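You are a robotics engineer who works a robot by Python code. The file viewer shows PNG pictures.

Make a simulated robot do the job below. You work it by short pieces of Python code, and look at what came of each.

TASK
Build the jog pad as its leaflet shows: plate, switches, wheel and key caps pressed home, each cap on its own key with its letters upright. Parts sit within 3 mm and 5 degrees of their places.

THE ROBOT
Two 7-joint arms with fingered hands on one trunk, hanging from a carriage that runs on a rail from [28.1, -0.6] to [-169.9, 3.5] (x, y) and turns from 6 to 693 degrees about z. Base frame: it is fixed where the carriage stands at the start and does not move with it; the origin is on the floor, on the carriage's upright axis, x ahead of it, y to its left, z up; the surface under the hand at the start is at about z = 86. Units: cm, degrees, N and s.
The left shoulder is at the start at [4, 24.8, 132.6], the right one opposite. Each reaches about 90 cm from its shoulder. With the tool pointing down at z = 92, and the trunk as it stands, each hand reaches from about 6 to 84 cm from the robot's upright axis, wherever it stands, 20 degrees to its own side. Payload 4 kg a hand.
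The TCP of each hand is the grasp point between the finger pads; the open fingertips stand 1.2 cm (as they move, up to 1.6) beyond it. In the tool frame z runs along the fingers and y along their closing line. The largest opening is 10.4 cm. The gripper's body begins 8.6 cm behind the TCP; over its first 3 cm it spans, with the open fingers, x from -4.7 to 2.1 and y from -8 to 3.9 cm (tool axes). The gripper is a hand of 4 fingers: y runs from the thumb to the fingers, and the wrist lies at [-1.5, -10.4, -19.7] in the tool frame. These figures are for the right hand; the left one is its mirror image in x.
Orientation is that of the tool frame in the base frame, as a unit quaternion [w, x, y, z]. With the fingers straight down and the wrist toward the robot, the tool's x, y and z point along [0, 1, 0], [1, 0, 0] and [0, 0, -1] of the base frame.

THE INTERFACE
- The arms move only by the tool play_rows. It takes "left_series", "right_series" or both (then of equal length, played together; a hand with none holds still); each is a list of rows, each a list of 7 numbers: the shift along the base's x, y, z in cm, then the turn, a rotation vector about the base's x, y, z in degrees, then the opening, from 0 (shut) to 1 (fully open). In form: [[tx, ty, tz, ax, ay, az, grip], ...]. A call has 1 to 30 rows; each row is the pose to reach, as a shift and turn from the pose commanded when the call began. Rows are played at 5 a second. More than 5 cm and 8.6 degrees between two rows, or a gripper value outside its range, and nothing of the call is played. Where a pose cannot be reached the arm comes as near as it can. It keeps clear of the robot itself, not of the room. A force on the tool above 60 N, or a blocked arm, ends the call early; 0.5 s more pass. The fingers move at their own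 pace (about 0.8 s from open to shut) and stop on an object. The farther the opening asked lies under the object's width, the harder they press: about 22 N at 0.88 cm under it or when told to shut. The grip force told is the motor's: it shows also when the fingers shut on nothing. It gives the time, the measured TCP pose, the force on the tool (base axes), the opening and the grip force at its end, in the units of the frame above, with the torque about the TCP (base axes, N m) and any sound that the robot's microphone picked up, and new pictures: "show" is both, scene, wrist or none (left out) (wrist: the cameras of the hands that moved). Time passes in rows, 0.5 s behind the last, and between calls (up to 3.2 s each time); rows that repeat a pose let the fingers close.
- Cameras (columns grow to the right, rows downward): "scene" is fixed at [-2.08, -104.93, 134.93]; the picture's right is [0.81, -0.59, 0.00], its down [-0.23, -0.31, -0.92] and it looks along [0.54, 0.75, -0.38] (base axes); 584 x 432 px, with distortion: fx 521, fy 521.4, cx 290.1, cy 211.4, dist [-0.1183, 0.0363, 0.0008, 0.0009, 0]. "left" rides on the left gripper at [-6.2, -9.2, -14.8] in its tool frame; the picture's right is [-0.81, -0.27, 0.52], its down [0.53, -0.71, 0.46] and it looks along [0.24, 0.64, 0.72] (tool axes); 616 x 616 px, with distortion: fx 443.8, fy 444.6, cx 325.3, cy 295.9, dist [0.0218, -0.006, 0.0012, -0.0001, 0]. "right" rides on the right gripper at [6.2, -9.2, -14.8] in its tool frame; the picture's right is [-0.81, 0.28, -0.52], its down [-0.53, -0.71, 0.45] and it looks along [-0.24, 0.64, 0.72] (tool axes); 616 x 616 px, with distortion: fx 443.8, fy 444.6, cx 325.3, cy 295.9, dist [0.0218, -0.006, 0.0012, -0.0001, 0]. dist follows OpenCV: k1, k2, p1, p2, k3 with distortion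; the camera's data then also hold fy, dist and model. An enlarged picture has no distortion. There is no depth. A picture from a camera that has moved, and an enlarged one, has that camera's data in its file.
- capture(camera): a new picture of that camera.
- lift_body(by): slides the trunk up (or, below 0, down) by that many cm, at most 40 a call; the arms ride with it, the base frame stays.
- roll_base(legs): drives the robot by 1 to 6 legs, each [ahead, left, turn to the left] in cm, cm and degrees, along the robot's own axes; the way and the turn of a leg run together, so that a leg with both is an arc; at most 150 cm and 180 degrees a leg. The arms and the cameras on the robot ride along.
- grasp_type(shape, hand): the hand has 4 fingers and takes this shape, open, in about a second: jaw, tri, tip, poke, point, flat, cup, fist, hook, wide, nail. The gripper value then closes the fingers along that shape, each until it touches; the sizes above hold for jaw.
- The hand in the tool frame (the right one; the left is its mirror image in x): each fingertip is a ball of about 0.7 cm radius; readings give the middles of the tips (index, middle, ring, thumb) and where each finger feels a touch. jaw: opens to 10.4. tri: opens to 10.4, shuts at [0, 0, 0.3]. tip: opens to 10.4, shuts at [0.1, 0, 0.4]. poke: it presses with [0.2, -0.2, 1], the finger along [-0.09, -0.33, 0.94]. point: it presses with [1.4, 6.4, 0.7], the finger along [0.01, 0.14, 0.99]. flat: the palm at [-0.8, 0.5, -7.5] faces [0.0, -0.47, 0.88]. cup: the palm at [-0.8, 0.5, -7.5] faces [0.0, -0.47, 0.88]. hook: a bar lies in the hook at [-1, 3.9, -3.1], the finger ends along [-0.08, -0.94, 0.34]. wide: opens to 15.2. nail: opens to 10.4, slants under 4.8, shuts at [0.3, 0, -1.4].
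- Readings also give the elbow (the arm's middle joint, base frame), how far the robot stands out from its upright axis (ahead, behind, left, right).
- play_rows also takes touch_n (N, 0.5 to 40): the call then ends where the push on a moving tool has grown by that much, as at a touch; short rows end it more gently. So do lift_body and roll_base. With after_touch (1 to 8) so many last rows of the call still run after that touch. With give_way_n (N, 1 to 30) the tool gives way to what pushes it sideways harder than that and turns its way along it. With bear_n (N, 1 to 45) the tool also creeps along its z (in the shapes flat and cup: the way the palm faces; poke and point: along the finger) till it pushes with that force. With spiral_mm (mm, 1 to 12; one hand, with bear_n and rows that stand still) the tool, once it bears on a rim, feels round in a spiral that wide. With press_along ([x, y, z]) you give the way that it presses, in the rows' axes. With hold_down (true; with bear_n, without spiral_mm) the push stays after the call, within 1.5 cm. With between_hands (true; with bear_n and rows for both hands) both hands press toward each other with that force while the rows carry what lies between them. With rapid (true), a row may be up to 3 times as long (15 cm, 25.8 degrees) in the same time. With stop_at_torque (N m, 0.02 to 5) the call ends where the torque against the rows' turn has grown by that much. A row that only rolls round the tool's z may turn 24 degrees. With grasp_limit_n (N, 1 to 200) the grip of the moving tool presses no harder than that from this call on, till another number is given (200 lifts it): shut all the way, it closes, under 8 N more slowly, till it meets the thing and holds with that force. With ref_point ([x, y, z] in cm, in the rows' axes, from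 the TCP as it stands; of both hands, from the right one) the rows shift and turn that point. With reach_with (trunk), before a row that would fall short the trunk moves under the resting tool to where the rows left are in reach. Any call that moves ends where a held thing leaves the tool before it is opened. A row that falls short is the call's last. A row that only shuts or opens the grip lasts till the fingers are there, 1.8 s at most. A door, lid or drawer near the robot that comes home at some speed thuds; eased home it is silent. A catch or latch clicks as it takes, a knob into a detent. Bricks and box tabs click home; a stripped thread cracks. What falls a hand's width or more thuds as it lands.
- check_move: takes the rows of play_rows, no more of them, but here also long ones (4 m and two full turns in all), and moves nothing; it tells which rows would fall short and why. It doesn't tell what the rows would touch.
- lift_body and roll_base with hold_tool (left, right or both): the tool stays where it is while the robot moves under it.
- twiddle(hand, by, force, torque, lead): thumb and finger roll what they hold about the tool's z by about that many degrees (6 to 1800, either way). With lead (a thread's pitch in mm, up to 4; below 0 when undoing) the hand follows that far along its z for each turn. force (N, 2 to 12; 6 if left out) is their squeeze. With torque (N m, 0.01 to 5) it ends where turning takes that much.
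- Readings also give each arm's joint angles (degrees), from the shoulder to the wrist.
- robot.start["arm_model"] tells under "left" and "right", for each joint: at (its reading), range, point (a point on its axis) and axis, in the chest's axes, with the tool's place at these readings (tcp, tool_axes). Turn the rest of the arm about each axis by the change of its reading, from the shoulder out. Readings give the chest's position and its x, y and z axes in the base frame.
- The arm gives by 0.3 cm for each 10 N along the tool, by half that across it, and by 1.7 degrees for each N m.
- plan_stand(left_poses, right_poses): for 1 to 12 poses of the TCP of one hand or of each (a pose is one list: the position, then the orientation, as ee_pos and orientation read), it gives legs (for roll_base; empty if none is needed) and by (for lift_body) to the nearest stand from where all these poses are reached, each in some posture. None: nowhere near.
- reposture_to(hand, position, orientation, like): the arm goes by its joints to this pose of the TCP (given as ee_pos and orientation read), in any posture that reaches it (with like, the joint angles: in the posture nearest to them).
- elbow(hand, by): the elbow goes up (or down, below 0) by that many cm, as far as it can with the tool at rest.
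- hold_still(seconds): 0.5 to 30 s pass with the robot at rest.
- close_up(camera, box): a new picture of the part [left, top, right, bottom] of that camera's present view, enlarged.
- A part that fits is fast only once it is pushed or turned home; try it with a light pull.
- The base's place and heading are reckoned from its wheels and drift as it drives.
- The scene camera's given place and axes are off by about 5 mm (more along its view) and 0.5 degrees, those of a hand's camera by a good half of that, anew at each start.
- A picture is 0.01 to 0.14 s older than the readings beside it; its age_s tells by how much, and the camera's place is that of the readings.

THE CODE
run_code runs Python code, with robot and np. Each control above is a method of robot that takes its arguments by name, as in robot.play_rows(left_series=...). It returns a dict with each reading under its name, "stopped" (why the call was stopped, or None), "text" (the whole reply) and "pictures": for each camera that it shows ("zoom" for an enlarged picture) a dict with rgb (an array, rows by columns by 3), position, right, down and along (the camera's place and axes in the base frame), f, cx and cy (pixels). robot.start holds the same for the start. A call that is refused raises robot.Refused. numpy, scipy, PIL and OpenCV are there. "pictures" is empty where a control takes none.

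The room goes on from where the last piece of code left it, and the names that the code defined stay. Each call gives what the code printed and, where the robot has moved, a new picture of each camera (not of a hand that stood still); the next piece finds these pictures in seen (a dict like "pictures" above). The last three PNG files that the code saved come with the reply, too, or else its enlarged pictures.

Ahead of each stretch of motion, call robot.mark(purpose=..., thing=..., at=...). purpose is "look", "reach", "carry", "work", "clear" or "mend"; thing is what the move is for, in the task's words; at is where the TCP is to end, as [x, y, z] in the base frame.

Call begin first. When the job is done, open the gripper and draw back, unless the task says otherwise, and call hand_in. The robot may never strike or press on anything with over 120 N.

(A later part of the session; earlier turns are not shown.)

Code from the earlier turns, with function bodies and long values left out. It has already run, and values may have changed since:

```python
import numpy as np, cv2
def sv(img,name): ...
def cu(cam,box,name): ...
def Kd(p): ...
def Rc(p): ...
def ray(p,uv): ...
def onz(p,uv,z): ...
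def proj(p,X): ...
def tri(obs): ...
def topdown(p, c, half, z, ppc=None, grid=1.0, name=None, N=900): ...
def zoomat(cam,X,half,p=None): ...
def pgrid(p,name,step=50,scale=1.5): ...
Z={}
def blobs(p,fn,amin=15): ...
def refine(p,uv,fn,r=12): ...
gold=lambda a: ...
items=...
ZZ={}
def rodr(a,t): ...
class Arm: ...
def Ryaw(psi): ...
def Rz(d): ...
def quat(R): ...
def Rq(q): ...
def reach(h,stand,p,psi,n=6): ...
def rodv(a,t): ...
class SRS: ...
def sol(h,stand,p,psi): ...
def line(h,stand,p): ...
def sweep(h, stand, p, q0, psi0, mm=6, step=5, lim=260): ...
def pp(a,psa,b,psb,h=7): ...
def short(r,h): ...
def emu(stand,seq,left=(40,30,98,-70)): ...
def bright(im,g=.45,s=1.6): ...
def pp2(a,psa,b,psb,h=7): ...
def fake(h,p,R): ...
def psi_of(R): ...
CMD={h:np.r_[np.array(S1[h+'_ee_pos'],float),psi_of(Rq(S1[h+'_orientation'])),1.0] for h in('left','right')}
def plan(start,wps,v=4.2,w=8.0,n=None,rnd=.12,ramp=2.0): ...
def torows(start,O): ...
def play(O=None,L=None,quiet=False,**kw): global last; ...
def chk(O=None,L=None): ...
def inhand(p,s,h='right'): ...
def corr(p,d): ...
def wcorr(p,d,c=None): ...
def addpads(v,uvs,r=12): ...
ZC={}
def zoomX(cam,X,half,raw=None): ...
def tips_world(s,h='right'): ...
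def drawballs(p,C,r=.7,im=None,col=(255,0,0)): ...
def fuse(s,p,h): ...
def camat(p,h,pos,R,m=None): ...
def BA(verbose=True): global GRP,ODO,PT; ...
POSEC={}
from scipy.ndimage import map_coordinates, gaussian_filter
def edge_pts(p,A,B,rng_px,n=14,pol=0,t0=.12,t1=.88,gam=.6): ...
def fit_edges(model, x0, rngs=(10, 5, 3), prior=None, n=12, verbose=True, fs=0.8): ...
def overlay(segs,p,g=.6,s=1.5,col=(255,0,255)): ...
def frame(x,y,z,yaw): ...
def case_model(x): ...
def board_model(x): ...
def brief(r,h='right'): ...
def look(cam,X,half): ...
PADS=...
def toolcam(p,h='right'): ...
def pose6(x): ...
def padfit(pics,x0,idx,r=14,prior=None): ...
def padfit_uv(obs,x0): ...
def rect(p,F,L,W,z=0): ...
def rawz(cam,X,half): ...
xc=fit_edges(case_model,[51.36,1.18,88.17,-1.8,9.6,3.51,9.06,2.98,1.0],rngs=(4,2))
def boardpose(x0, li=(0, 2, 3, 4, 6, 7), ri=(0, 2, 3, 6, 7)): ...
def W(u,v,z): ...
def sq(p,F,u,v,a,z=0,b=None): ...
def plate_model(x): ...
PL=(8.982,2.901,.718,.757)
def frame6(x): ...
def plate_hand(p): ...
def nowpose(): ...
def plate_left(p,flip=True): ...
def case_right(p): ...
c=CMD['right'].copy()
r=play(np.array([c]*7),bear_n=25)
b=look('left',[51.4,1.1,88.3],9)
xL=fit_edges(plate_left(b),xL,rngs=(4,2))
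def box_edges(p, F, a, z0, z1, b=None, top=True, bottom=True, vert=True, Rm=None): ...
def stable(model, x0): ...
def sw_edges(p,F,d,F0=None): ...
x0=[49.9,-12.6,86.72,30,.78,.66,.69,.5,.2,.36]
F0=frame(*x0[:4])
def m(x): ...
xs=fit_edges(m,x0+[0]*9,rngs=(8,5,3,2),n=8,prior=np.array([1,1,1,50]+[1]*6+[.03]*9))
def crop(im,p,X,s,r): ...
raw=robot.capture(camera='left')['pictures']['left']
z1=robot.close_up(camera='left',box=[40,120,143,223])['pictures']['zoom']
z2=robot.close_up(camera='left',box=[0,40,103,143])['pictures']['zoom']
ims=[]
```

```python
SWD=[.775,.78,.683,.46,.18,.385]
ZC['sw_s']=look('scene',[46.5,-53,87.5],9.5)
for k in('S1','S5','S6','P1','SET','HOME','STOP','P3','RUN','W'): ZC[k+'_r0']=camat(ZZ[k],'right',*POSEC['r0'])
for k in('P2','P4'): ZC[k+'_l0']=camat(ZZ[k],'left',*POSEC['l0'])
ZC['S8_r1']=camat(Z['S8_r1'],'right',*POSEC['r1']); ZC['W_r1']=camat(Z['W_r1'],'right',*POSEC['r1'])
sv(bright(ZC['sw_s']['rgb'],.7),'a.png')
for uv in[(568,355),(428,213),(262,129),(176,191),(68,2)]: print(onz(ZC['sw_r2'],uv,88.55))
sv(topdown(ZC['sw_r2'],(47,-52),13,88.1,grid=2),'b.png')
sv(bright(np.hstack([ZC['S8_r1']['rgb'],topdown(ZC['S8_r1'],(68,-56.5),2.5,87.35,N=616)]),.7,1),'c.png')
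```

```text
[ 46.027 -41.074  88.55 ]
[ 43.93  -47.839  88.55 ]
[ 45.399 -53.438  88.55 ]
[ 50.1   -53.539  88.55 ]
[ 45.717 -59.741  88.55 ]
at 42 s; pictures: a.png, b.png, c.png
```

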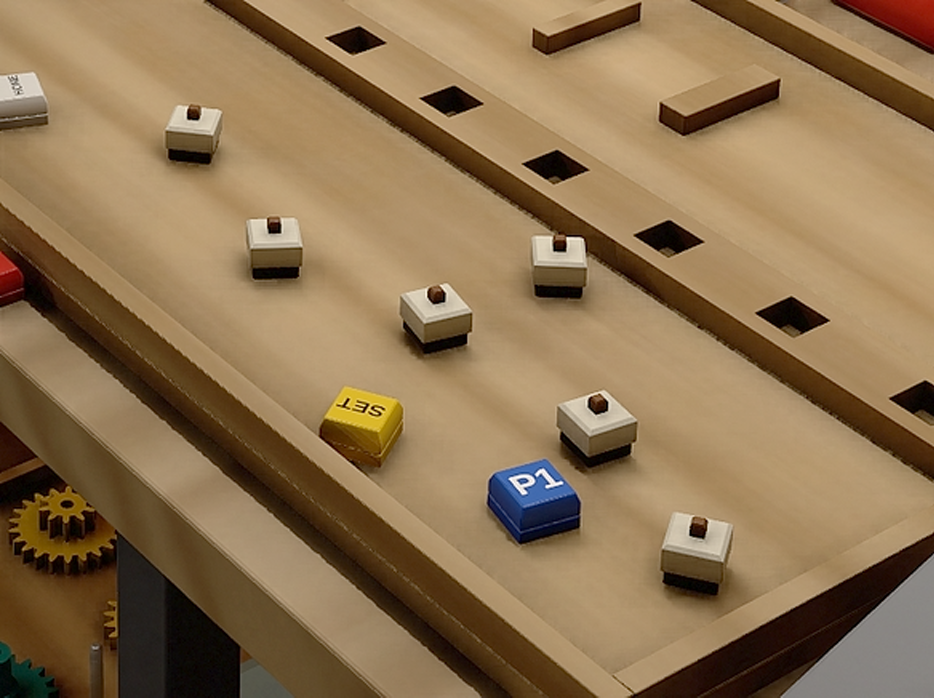

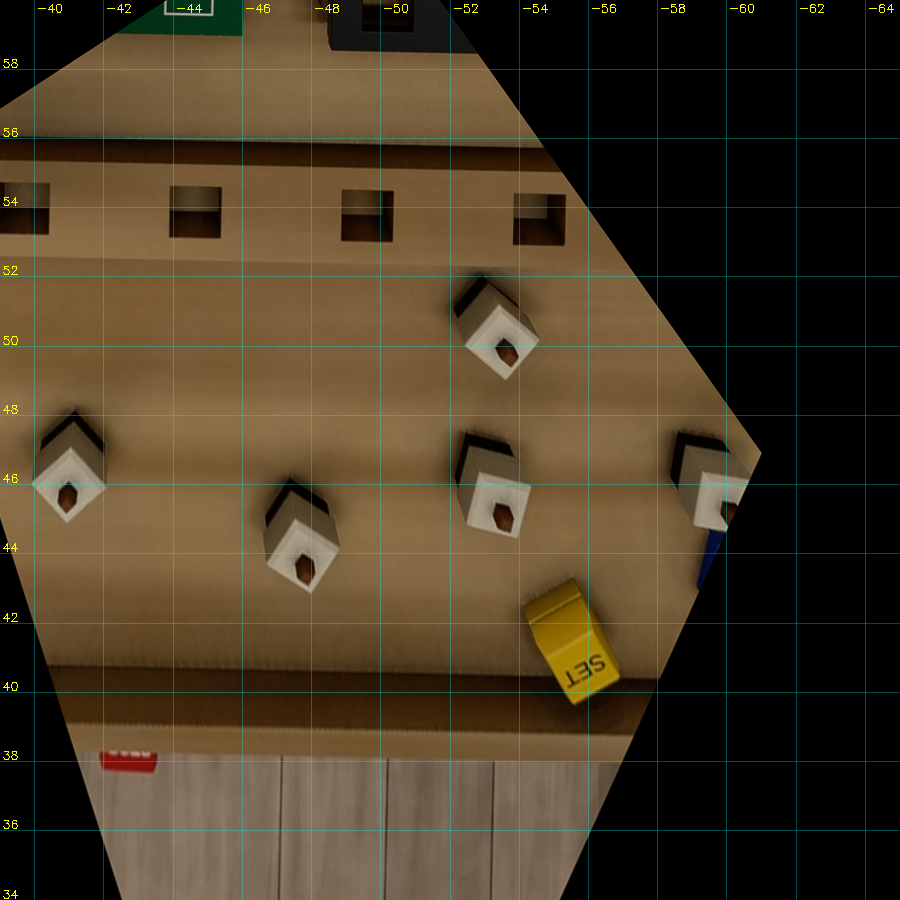

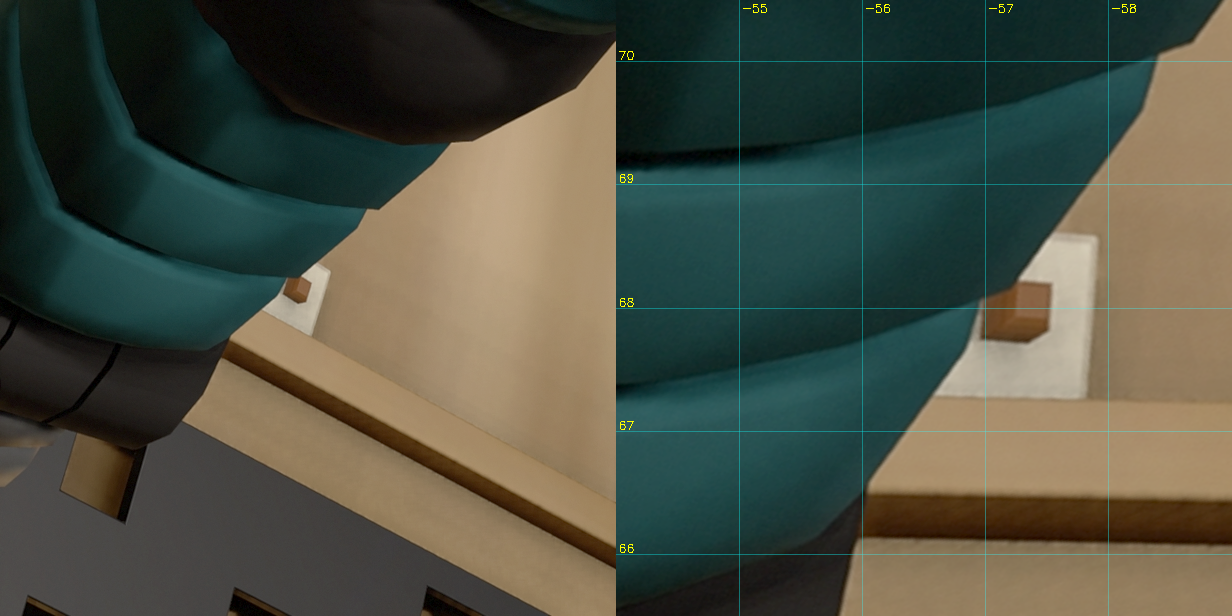

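```python
def fit_sw(pics,x0,rngs=(7,4,2),prior=(.3,.3,.1,20),verbose=True,sel=None):
    F0=frame(*x0[:4]); mm=lambda x:sum([sw_edges(p,frame(*x[:4]),SWD,F0) for p in pics],[])
    x=fit_edges(mm,x0,rngs=rngs,n=8,prior=np.array(prior,float),verbose=verbose); return x,mm(x)
SW={'S0':xs[:4].copy()}
g0={'S1':(46.03,-41.05,-43,['sw_s','sw_r2','S1_r0']),'S2':(43.95,-47.8,-33,['sw_s','sw_r2']),'S3':(45.42,-53.4,-14,['sw_s','sw_r2']),'S4':(50.1,-53.5,-43,['sw_s','sw_r2']),'S5':(45.7,-59.75,-9,['sw_s','S5_r0']),'S6':(44.1,-65.2,33,['sw_s','S6_r0'])}
tiles=[]
for k,(x,y,yaw,vs) in g0.items():
    SW[k],sg=fit_sw([ZC[v] for v in vs],[x,y,87.4,yaw])
    tiles.append(np.vstack([crop(overlay(sg,ZC[v],.6,s),ZC[v],SW[k][:3]+[0,0,.3],s,110) for v,s in((vs[0],3),(vs[1],2.2 if vs[1]=='sw_r2' else 1.2))]))
SW['S8']=np.array([67.87,-57.12,86.61,-3.5])
sv(np.hstack(tiles),'a.png')
```

```text
fit [ 46.042 -41.008  87.511 -46.111] med|r| 0.56 inl 0.88 n 307
fit [ 43.999 -47.735  87.491 -34.572] med|r| 0.61 inl 0.96 n 220
fit [ 45.471 -53.362  87.489 -14.131] med|r| 0.59 inl 0.98 n 228
fit [ 50.187 -53.469  87.504 -41.429] med|r| 0.44 inl 0.98 n 220
fit [ 45.658 -59.718  87.365  -9.486] med|r| 0.29 inl 0.94 n 188
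fit [ 43.931 -65.137  87.523  33.289] med|r| 0.44 inl 0.90 n 206
at 42 s; pictures: a.png
```

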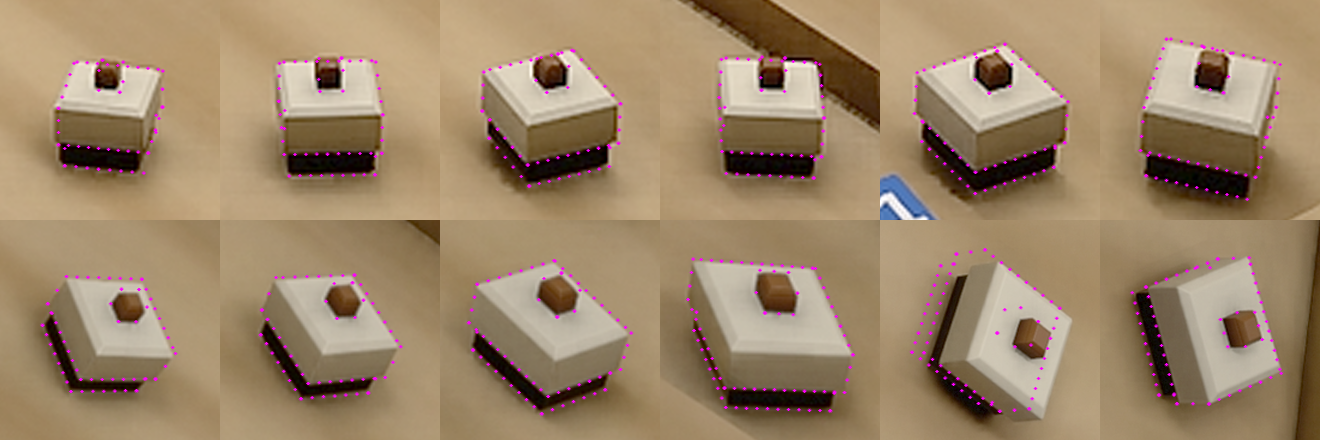

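```python
SW['S5'],_=fit_sw([ZC['sw_s'],ZC['S5_r0']],[45.6,-59.9,87.5,-9],rngs=(12,6,3))
CMD['right'][:4]=[51.45,1.15,88.6,88.1]
c=CMD['right'].copy(); s=SW['S0']
robot.mark(purpose='reach',thing='switch',at=[49.9,-12.5,87.5])
O=plan(c,[(c[0],c[1],91.6,c[3],.3),(c[0]-.3,c[1]-2.5,92.2,c[3]-10,.35),(s[0],s[1],90.5,s[3],.5)],ramp=2)
print(len(O))
if chk(O):
    r=play(O)
    r=robot.grasp_type(shape='tip',hand='right'); last=r; brief(r); print(r['right_fingertips']); CMD['right'][4]=1
    a=look('right',[s[0],s[1],87],2); pos,R=nowpose(); print(pos,psi_of(R))
    x,sg=fit_sw([a],SW['S0'],rngs=(25,10,4,2),prior=(.3,.3,.1,5)); sv(overlay(sg,a),'a.png')
    b=look('left',[51.4,1.1,88.3],9); sv(bright(b['rgb'],.55),'b.png')
```

```text
fit [ 45.538 -59.873  87.529  -8.521] med|r| 0.63 inl 0.92 n 225
10
t 44.3 stop None | pos [49.84, -12.59, 90.01] psi 28.15 tilt [-0.39  0.24] | F [-0.1, -0.8, 0.1] M [-0.02, 0.0, 0.04] | w 5.13 gf 0.0 | q [-17.1, 42.8, -38.5, 131.2, 2.0, -55.7, 29.6] | cmd [ 49.89 -12.55  90.5   28.18   0.5 ]
t 45.2 stop None | pos [49.84, -12.55, 90.01] psi 28.41 tilt [-0.24  0.27] | F [0.2, -0.3, 0.1] M [0.0, -0.04, -0.03] | w 9.75 gf 0.1 | q [-17.1, 42.8, -38.6, 131.2, 2.0, -55.8, 29.5] | cmd [ 49.89 -12.55  90.5   28.18   0.5 ]
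[[0.12, 5.85, 0.24], [-1.02, -0.43, -4.39], [-2.52, -0.76, -5.61], [-0.01, -5.93, 0.24]]
[ 49.783 -12.501  90.053] 28.401993312237675
fit [ 50.015 -12.615  86.498  28.018] med|r| 0.61 inl 0.96 n 113
at 47 s; pictures: scene, right, a.png, b.png
```

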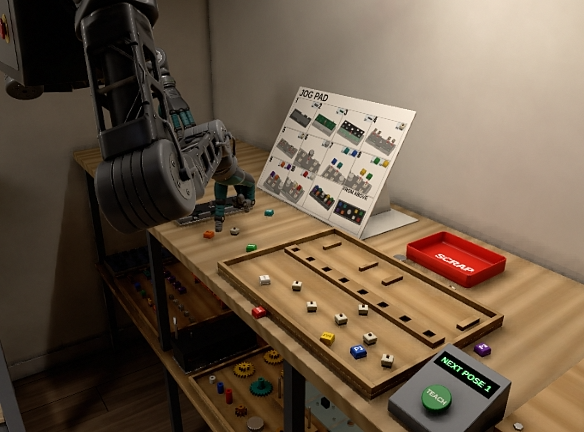

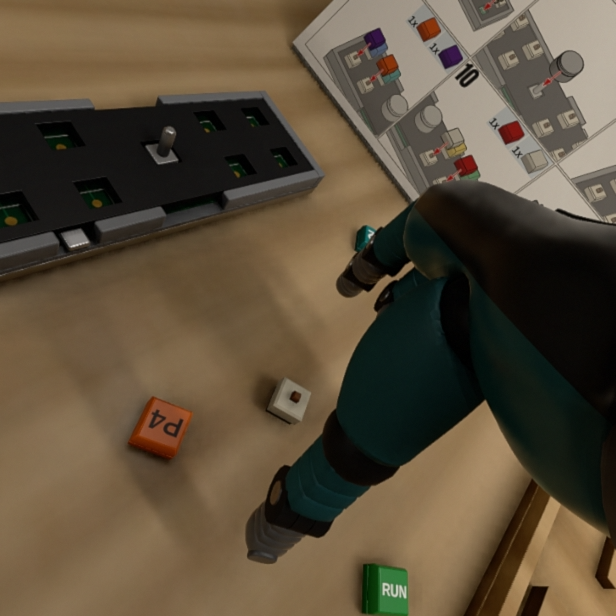

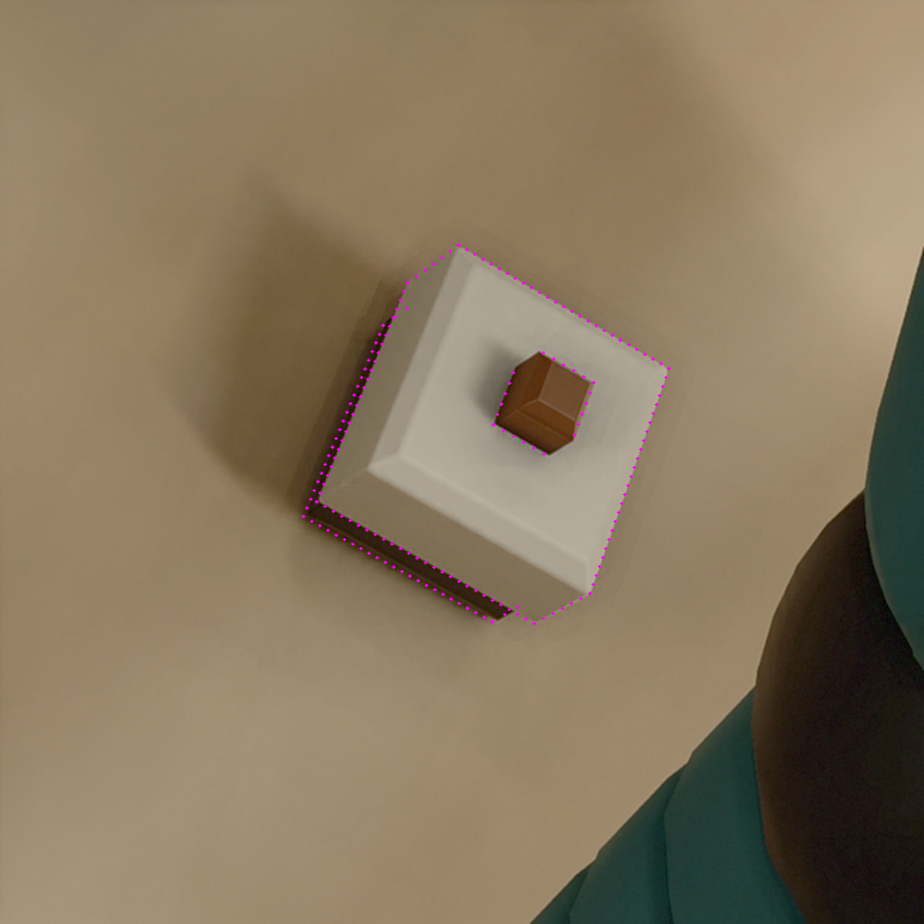

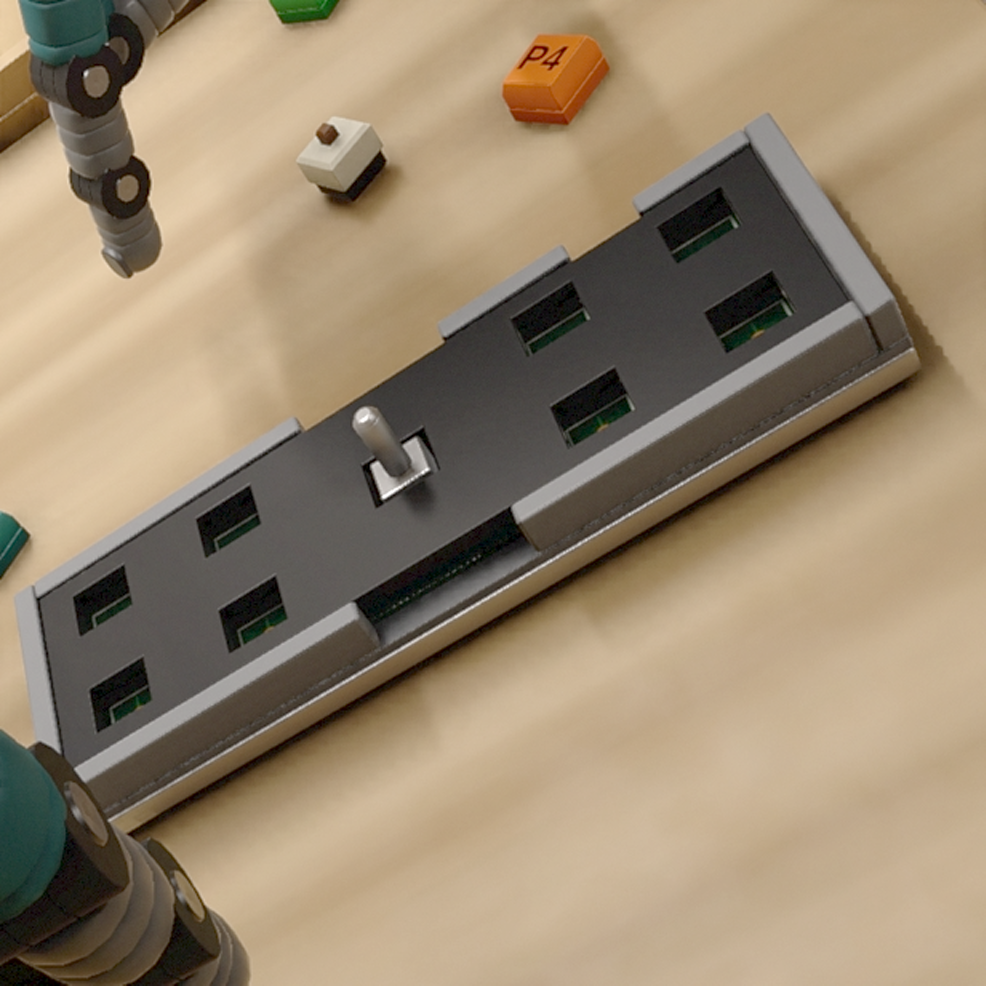

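```python
def edge_pts(p,A,B,rng_px,n=14,pol=0,t0=.12,t1=.88,gam=.6):
    im=p.get('_g')
    if im is None: im=p['_g']=gaussian_filter(255*(p['rgb']/255.)**gam,(.9,.9,0))
    ts=np.linspace(t0,t1,n); X=A+ts[:,None]*(B-A); uv=proj(p,X); d=proj(p,B)-proj(p,A); L=np.linalg.norm(d)
    if L<3: return []
    d/=L; nr=np.array([-d[1],d[0]]); H,W=im.shape[:2]
    ok=(uv[:,0]>3)&(uv[:,0]<W-4)&(uv[:,1]>3)&(uv[:,1]<H-4)
    if ok.any() and p.get('occ'): ok&=~p['occ'](p,X)
    if not ok.any(): return []
    s=np.arange(-rng_px-1,rng_px+1.01,.5); al=np.linspace(-1,1,5)*min(4,L*(t1-t0)/n/2)
    G=uv[:,None,None,:]+s[None,:,None,None]*nr+al[None,None,:,None]*d
    V=np.stack([map_coordinates(im[...,c],[G[...,1],G[...,0]],order=1,mode='nearest') for c in range(3)],-1).mean(2)
    g=(V[:,2:]-V[:,:-2]); mag=np.linalg.norm(g,axis=2)
    s=s[1:-1]; wg=mag*np.exp(-.5*(s/(rng_px*.9))**2); out=[]
    for i in np.nonzero(ok)[0]:
        j=wg[i].argmax()
        if j==0 or j==len(s)-1 or mag[i,j]<2.5: continue
        a,b,c=mag[i,j-1:j+2]; o=np.clip(.5*(a-c)/(a-2*b+c-1e-9),-1,1)
        out.append((ts[i],uv[i]+(s[j]+o*.5)*nr))
    return out
def overlay(segs,p,g=.6,s=1.5,col=(255,0,255),im=None):
    im=bright(p['rgb'],g,s) if im is None else im
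    for sg in segs:
        if sg[0].get('rgb') is p['rgb']:
            A,B=np.array(sg[1]),np.array(sg[2]); L=np.linalg.norm(proj(sg[0],A)-proj(sg[0],B))*s; k=int(np.clip(L/9,2,300)); X=A+np.linspace(0,1,k)[:,None]*(B-A)
            if sg[0].get('occ'): X=X[~sg[0]['occ'](sg[0],X)]
            for q in ((proj(sg[0],X).reshape(-1,2)+.5)*s-.5):
                if np.abs(q).max()<5000: cv2.circle(im,tuple(int(v) for v in np.round(q*4)),4,col,-1,cv2.LINE_AA,2)
    return im
def holes_model(p,idx=range(8),centre=True):
    def m(x):
        F=frame6(x); o=sq(p,F,0,0,PL[3]) if centre else []
        for i in idx: o+=sq(p,F,PADS[i,0],PADS[i,1],PL[2])
        return o
    return m
xP=fit_edges(holes_model(b),[51.36,1.3,88.16,-1.93,0,0],rngs=(6,3,2),prior=np.array([.2,.2,.1,.2,.05,.05]))
aw=look('right',[52,1,88],8)
xP2=fit_edges(holes_model(aw),xP,rngs=(12,6,3,2),prior=np.array([.2,.2,.2,.2,.1,.1])); sv(overlay(holes_model(aw)(xP2),aw,.5),'a.png')
print('tcp by plate',xP[:3]-Rz(xP[3])@pose6(xP2)[1].T@(xP2[:3]-pos))
```

```text
fit [51.426  1.261 88.171 -2.125 -0.021  0.013] med|r| 0.32 inl 0.93 n 431
fit [51.401  1.152 88.174 -2.019 -0.02   0.225] med|r| 0.21 inl 0.92 n 356
tcp by plate [ 49.783 -12.382  90.105]
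at 49 s; pictures: a.png
```

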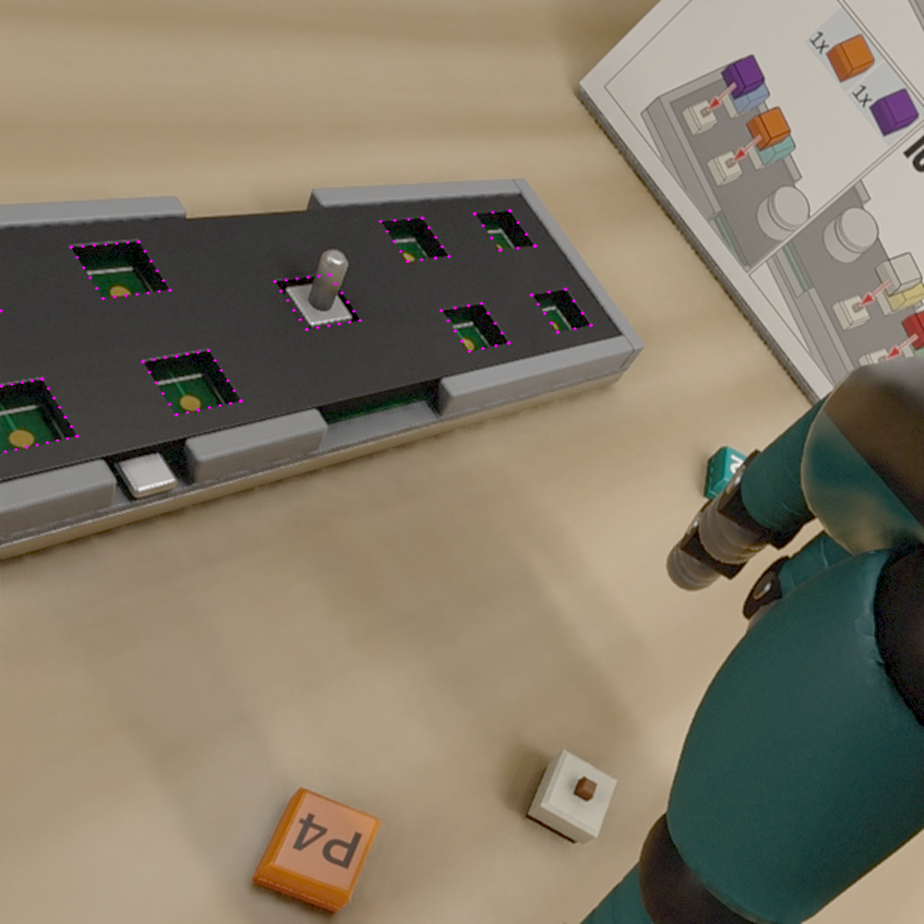

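```python
PLT=np.array([51.41,1.2,88.17,-2.03]); FP=frame(*PLT)
CMD['right'][:4]=[49.79,-12.5,90.07,28.4]
c=CMD['right'].copy(); t=np.array([49.97,-12.65,87.52,28.1,.25])
O=np.array([[*(c+(t-c)*s)[:4],g] for s,g in((.08,.7),(.25,.45),(.5,.27),(.78,.25),(.95,.25),(1,.25))])
r=play(O); print(r['right_fingertips'])
a=look('right',[49.95,-12.6,87],2); pos,R=nowpose(); print(pos,psi_of(R)); sv(bright(a['rgb'],.6),'a.png')
b=look('left',[49.95,-12.6,87.5],2); sv(bright(b['rgb'],.7),'b.png')
s_=look('scene',[49.95,-12.6,87.5],2); sv(bright(s_['rgb'][100:330,170:420],.6,4),'c.png')
```

```text
t 53.0 stop None | pos [50.02, -12.68, 87.35] psi 27.74 tilt [-0.14  0.22] | F [0.4, 1.1, 0.1] M [-0.02, -0.02, -0.03] | w 2.97 gf 7.3 | q [-17.3, 41.4, -39.1, 126.8, 0.6, -52.3, 29.6] | cmd [ 49.97 -12.65  87.52  28.1    0.25]
[[0.06, 1.56, 0.26], [-0.89, -0.4, -4.78], [-2.52, -0.76, -5.61], [0.03, -2.39, 0.26]]
[ 50.027 -12.67   87.477] 27.83428183414261
at 53 s; pictures: scene, right, a.png, b.png, c.png
```

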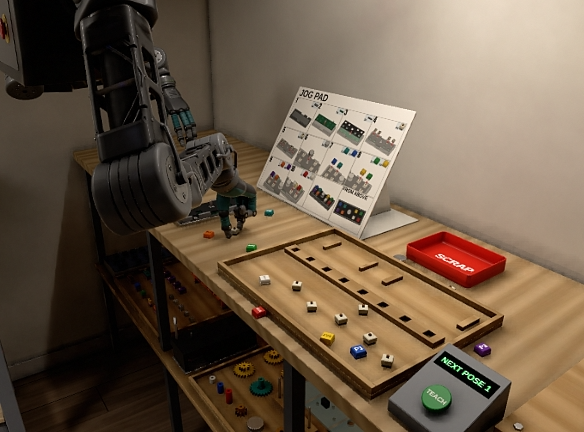

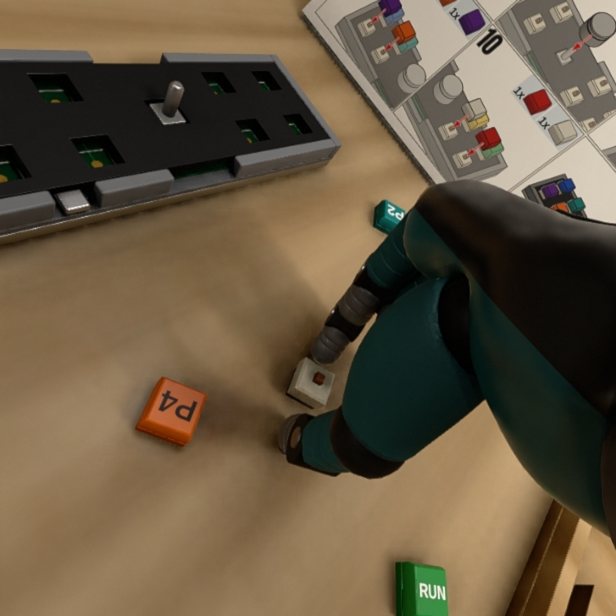

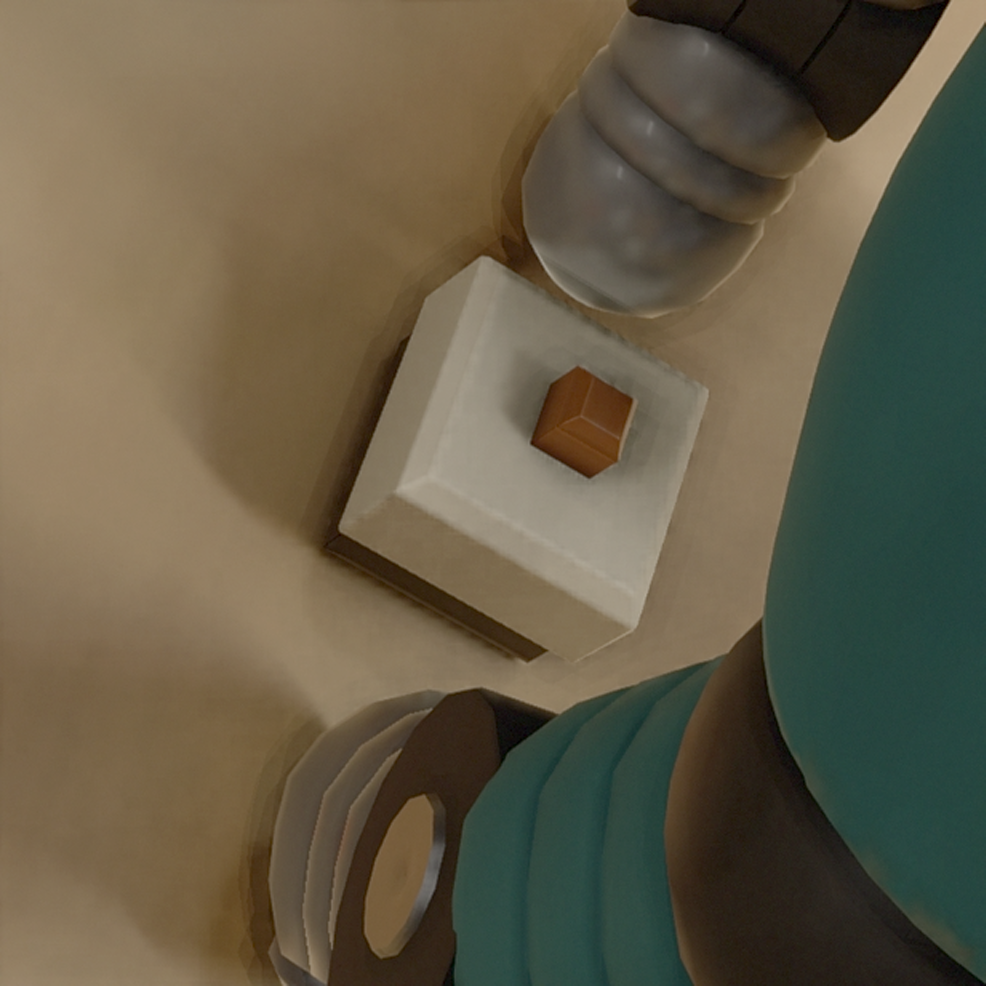

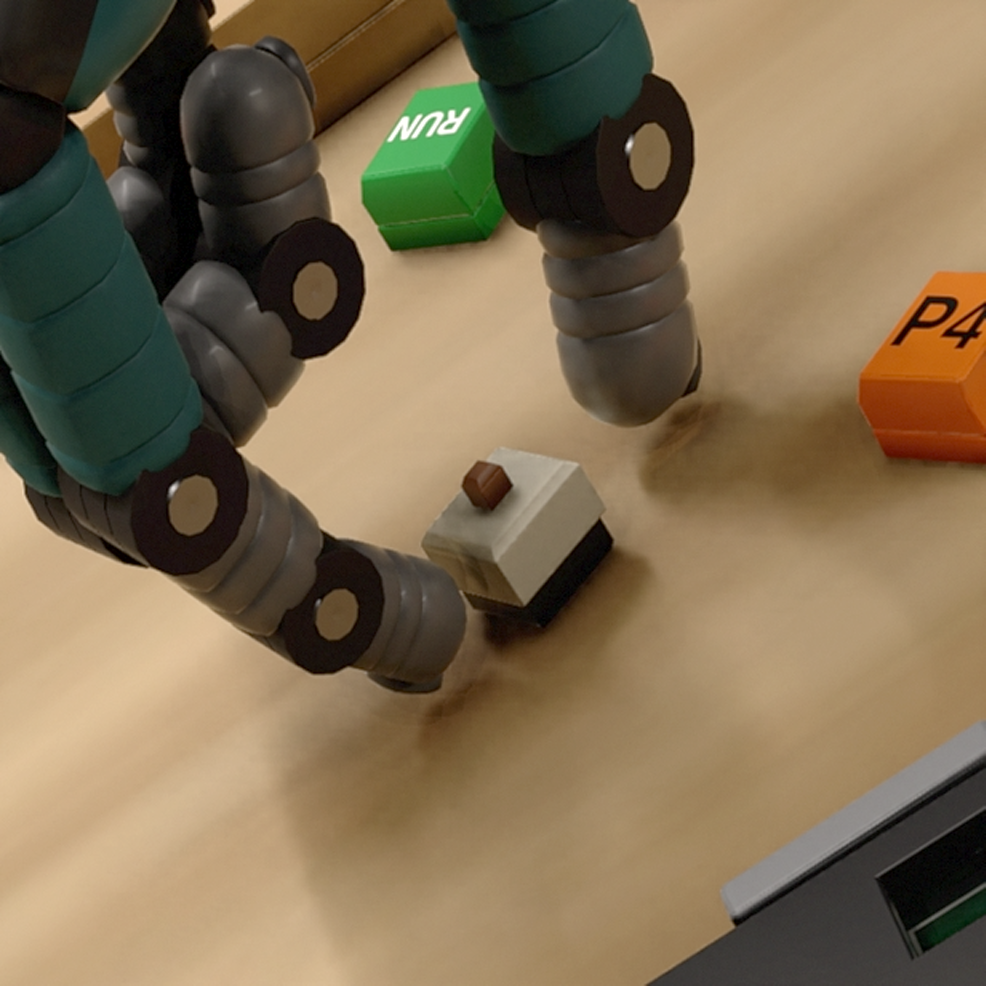

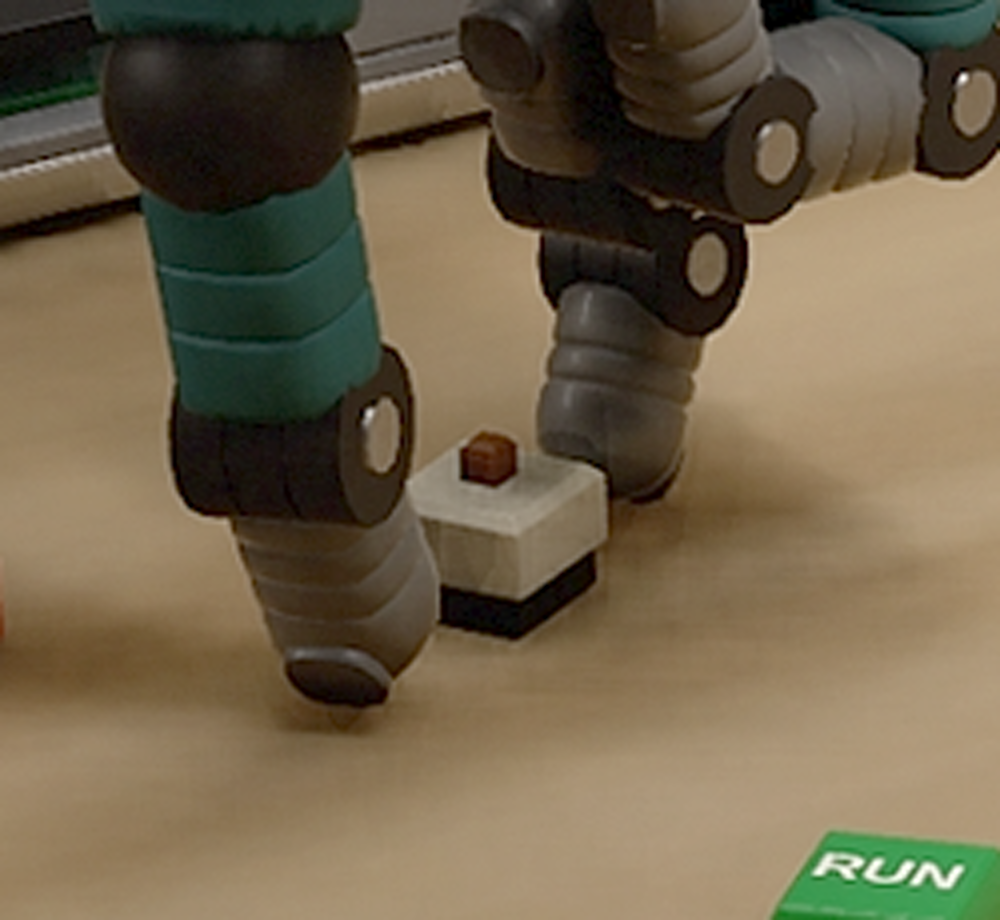

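```python
print(last['text'])
r=robot.capture(camera='right'); print(r['text'],r.keys())
a=look('right',[49.95,-12.6,87],2)
x,sg=fit_sw([a],[49.95,-12.6,86.61,28],rngs=(15,8,4,2),prior=(.3,.3,.002,5))
print('switch in tool',R.T@(x[:3]-pos))
def m(x): return sw_edges(a,frame(*x[:4]),x[4:10],frame(*SW['S0']))
xx=fit_edges(m,[*x,*SWD],rngs=(4,2),n=10,prior=np.array([.3,.3,.001,5]+[.1]*6))
sv(drawballs(a,pos+np.array(last['right_fingertips'])@R.T,im=overlay(m(xx),a,.6,1)),'a.png')
```

```text
time: 53.0
left_ee_pos: [54.08, 26.94, 99.1]
left_orientation: [0.0, 0.999, 0.042, 0.0]
left_contact_force: [-0.2, -0.1, 0.1]
left_moment: [-0.02, -0.02, -0.01]
left_width: 10.37
left_gripper_force: 0.0
left_shape: jaw
left_fingertips: [[-0.54, 5.79, 0.32], [1.11, 5.93, 0.43], [2.78, 5.97, 0.02], [0.05, -5.91, 0.22]]
left_joint angles: [-16.4, 50.3, 1.5, 122.1, 81.3, -78.3, -63.3]
left_elbow: [21.48, 49.18, 117.35]
right_ee_pos: [50.02, -12.68, 87.35]
right_orientation: [-0.002, 0.517, 0.856, 0.001]
right_contact_force: [0.4, 1.1, 0.1]
right_moment: [-0.02, -0.02, -0.03]
right_width: 2.97
right_gripper_force: 7.3
right_shape: tip
right_fingertips: [[0.06, 1.56, 0.26], [-0.89, -0.4, -4.78], [-2.52, -0.76, -5.61], [0.03, -2.39, 0.26]]
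right_joint angles: [-17.3, 41.4, -39.1, 126.8, 0.6, -52.3, 29.6]
right_elbow: [18.83, -45.42, 112.78]
right joints allow a turn about the tool's z of: [90.0, -270.0]
trunk travel left (down, up): [-50.1, 26.2]
robot x, y, heading: [20.24, -0.89, -0.2]
stands out: [39.6, 9.4, 58.0, 52.8]
chest position: [20.24, -0.47, 137.8]
chest axes: [[1.0, -0.0013, 0.0], [0.0013, 1.0, 0.0], [0.0, 0.0, 1.0]]
taken dict_keys(['stopped', 'text', 'taken', 'pictures'])
fit [ 49.98  -12.643  86.61   27.772] med|r| 0.57 inl 0.77 n 115
switch in tool [ 0.042 -0.027  0.868]
fit [ 50.004 -12.641  86.61   27.984   0.775   0.745   0.686   0.502   0.167   0.385] med|r| 0.31 inl 0.98 n 149
at 53 s; pictures: a.png
```

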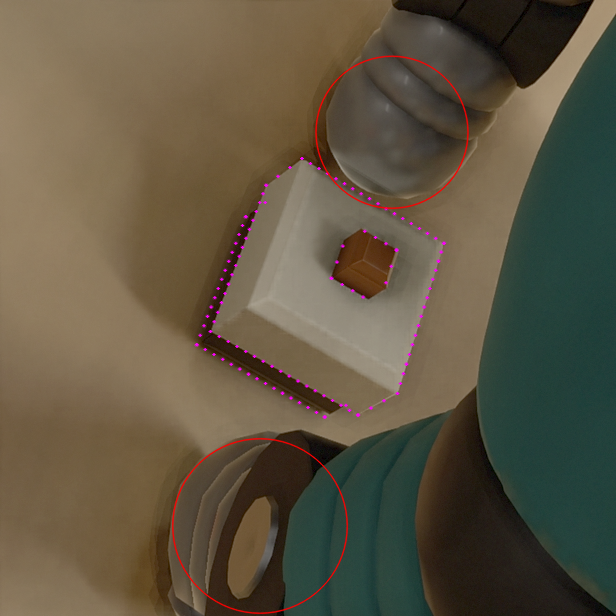

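```python
SWD=[.775,.755,.685,.49,.172,.385]
c=CMD['right'].copy(); c[2]-=.07; c2=c.copy(); c2[4]=0
r=play(np.array([c,c2]),grasp_limit_n=7); print(r['right_fingertips'])
a=look('right',[49.95,-12.6,87],2); pos,R=nowpose(); print(pos,psi_of(R)); sv(bright(a['rgb'],.6),'a.png')
b=look('left',[49.95,-12.6,87.5],2); sv(bright(b['rgb'],.7),'b.png')
s_=look('scene',[49.95,-12.6,87.5],2); sv(bright(s_['rgb'][100:330,170:420],.6,4),'c.png')
```

```text
t 54.5 stop None | pos [50.05, -12.65, 87.35] psi 27.74 tilt [-0.29  0.18] | F [0.2, 0.3, 0.6] M [0.03, 0.03, -0.04] | w 0.94 gf 7.3 | q [-17.3, 41.3, -39.1, 126.6, 0.6, -52.2, 29.6] | cmd [ 49.97 -12.65  87.45  28.1    0.  ]
   > right_touch: [[0.11, 0.72, 0.44], -, -, [-0.01, -0.86, 0.37]]
[[0.11, 1.11, 0.45], [-0.98, -0.31, -5.08], [-2.48, -0.71, -5.98], [0.03, -1.58, 0.29]]
[ 50.047 -12.647  87.315] 27.803916077965926
at 54 s; pictures: scene, right, a.png, b.png, c.png
```

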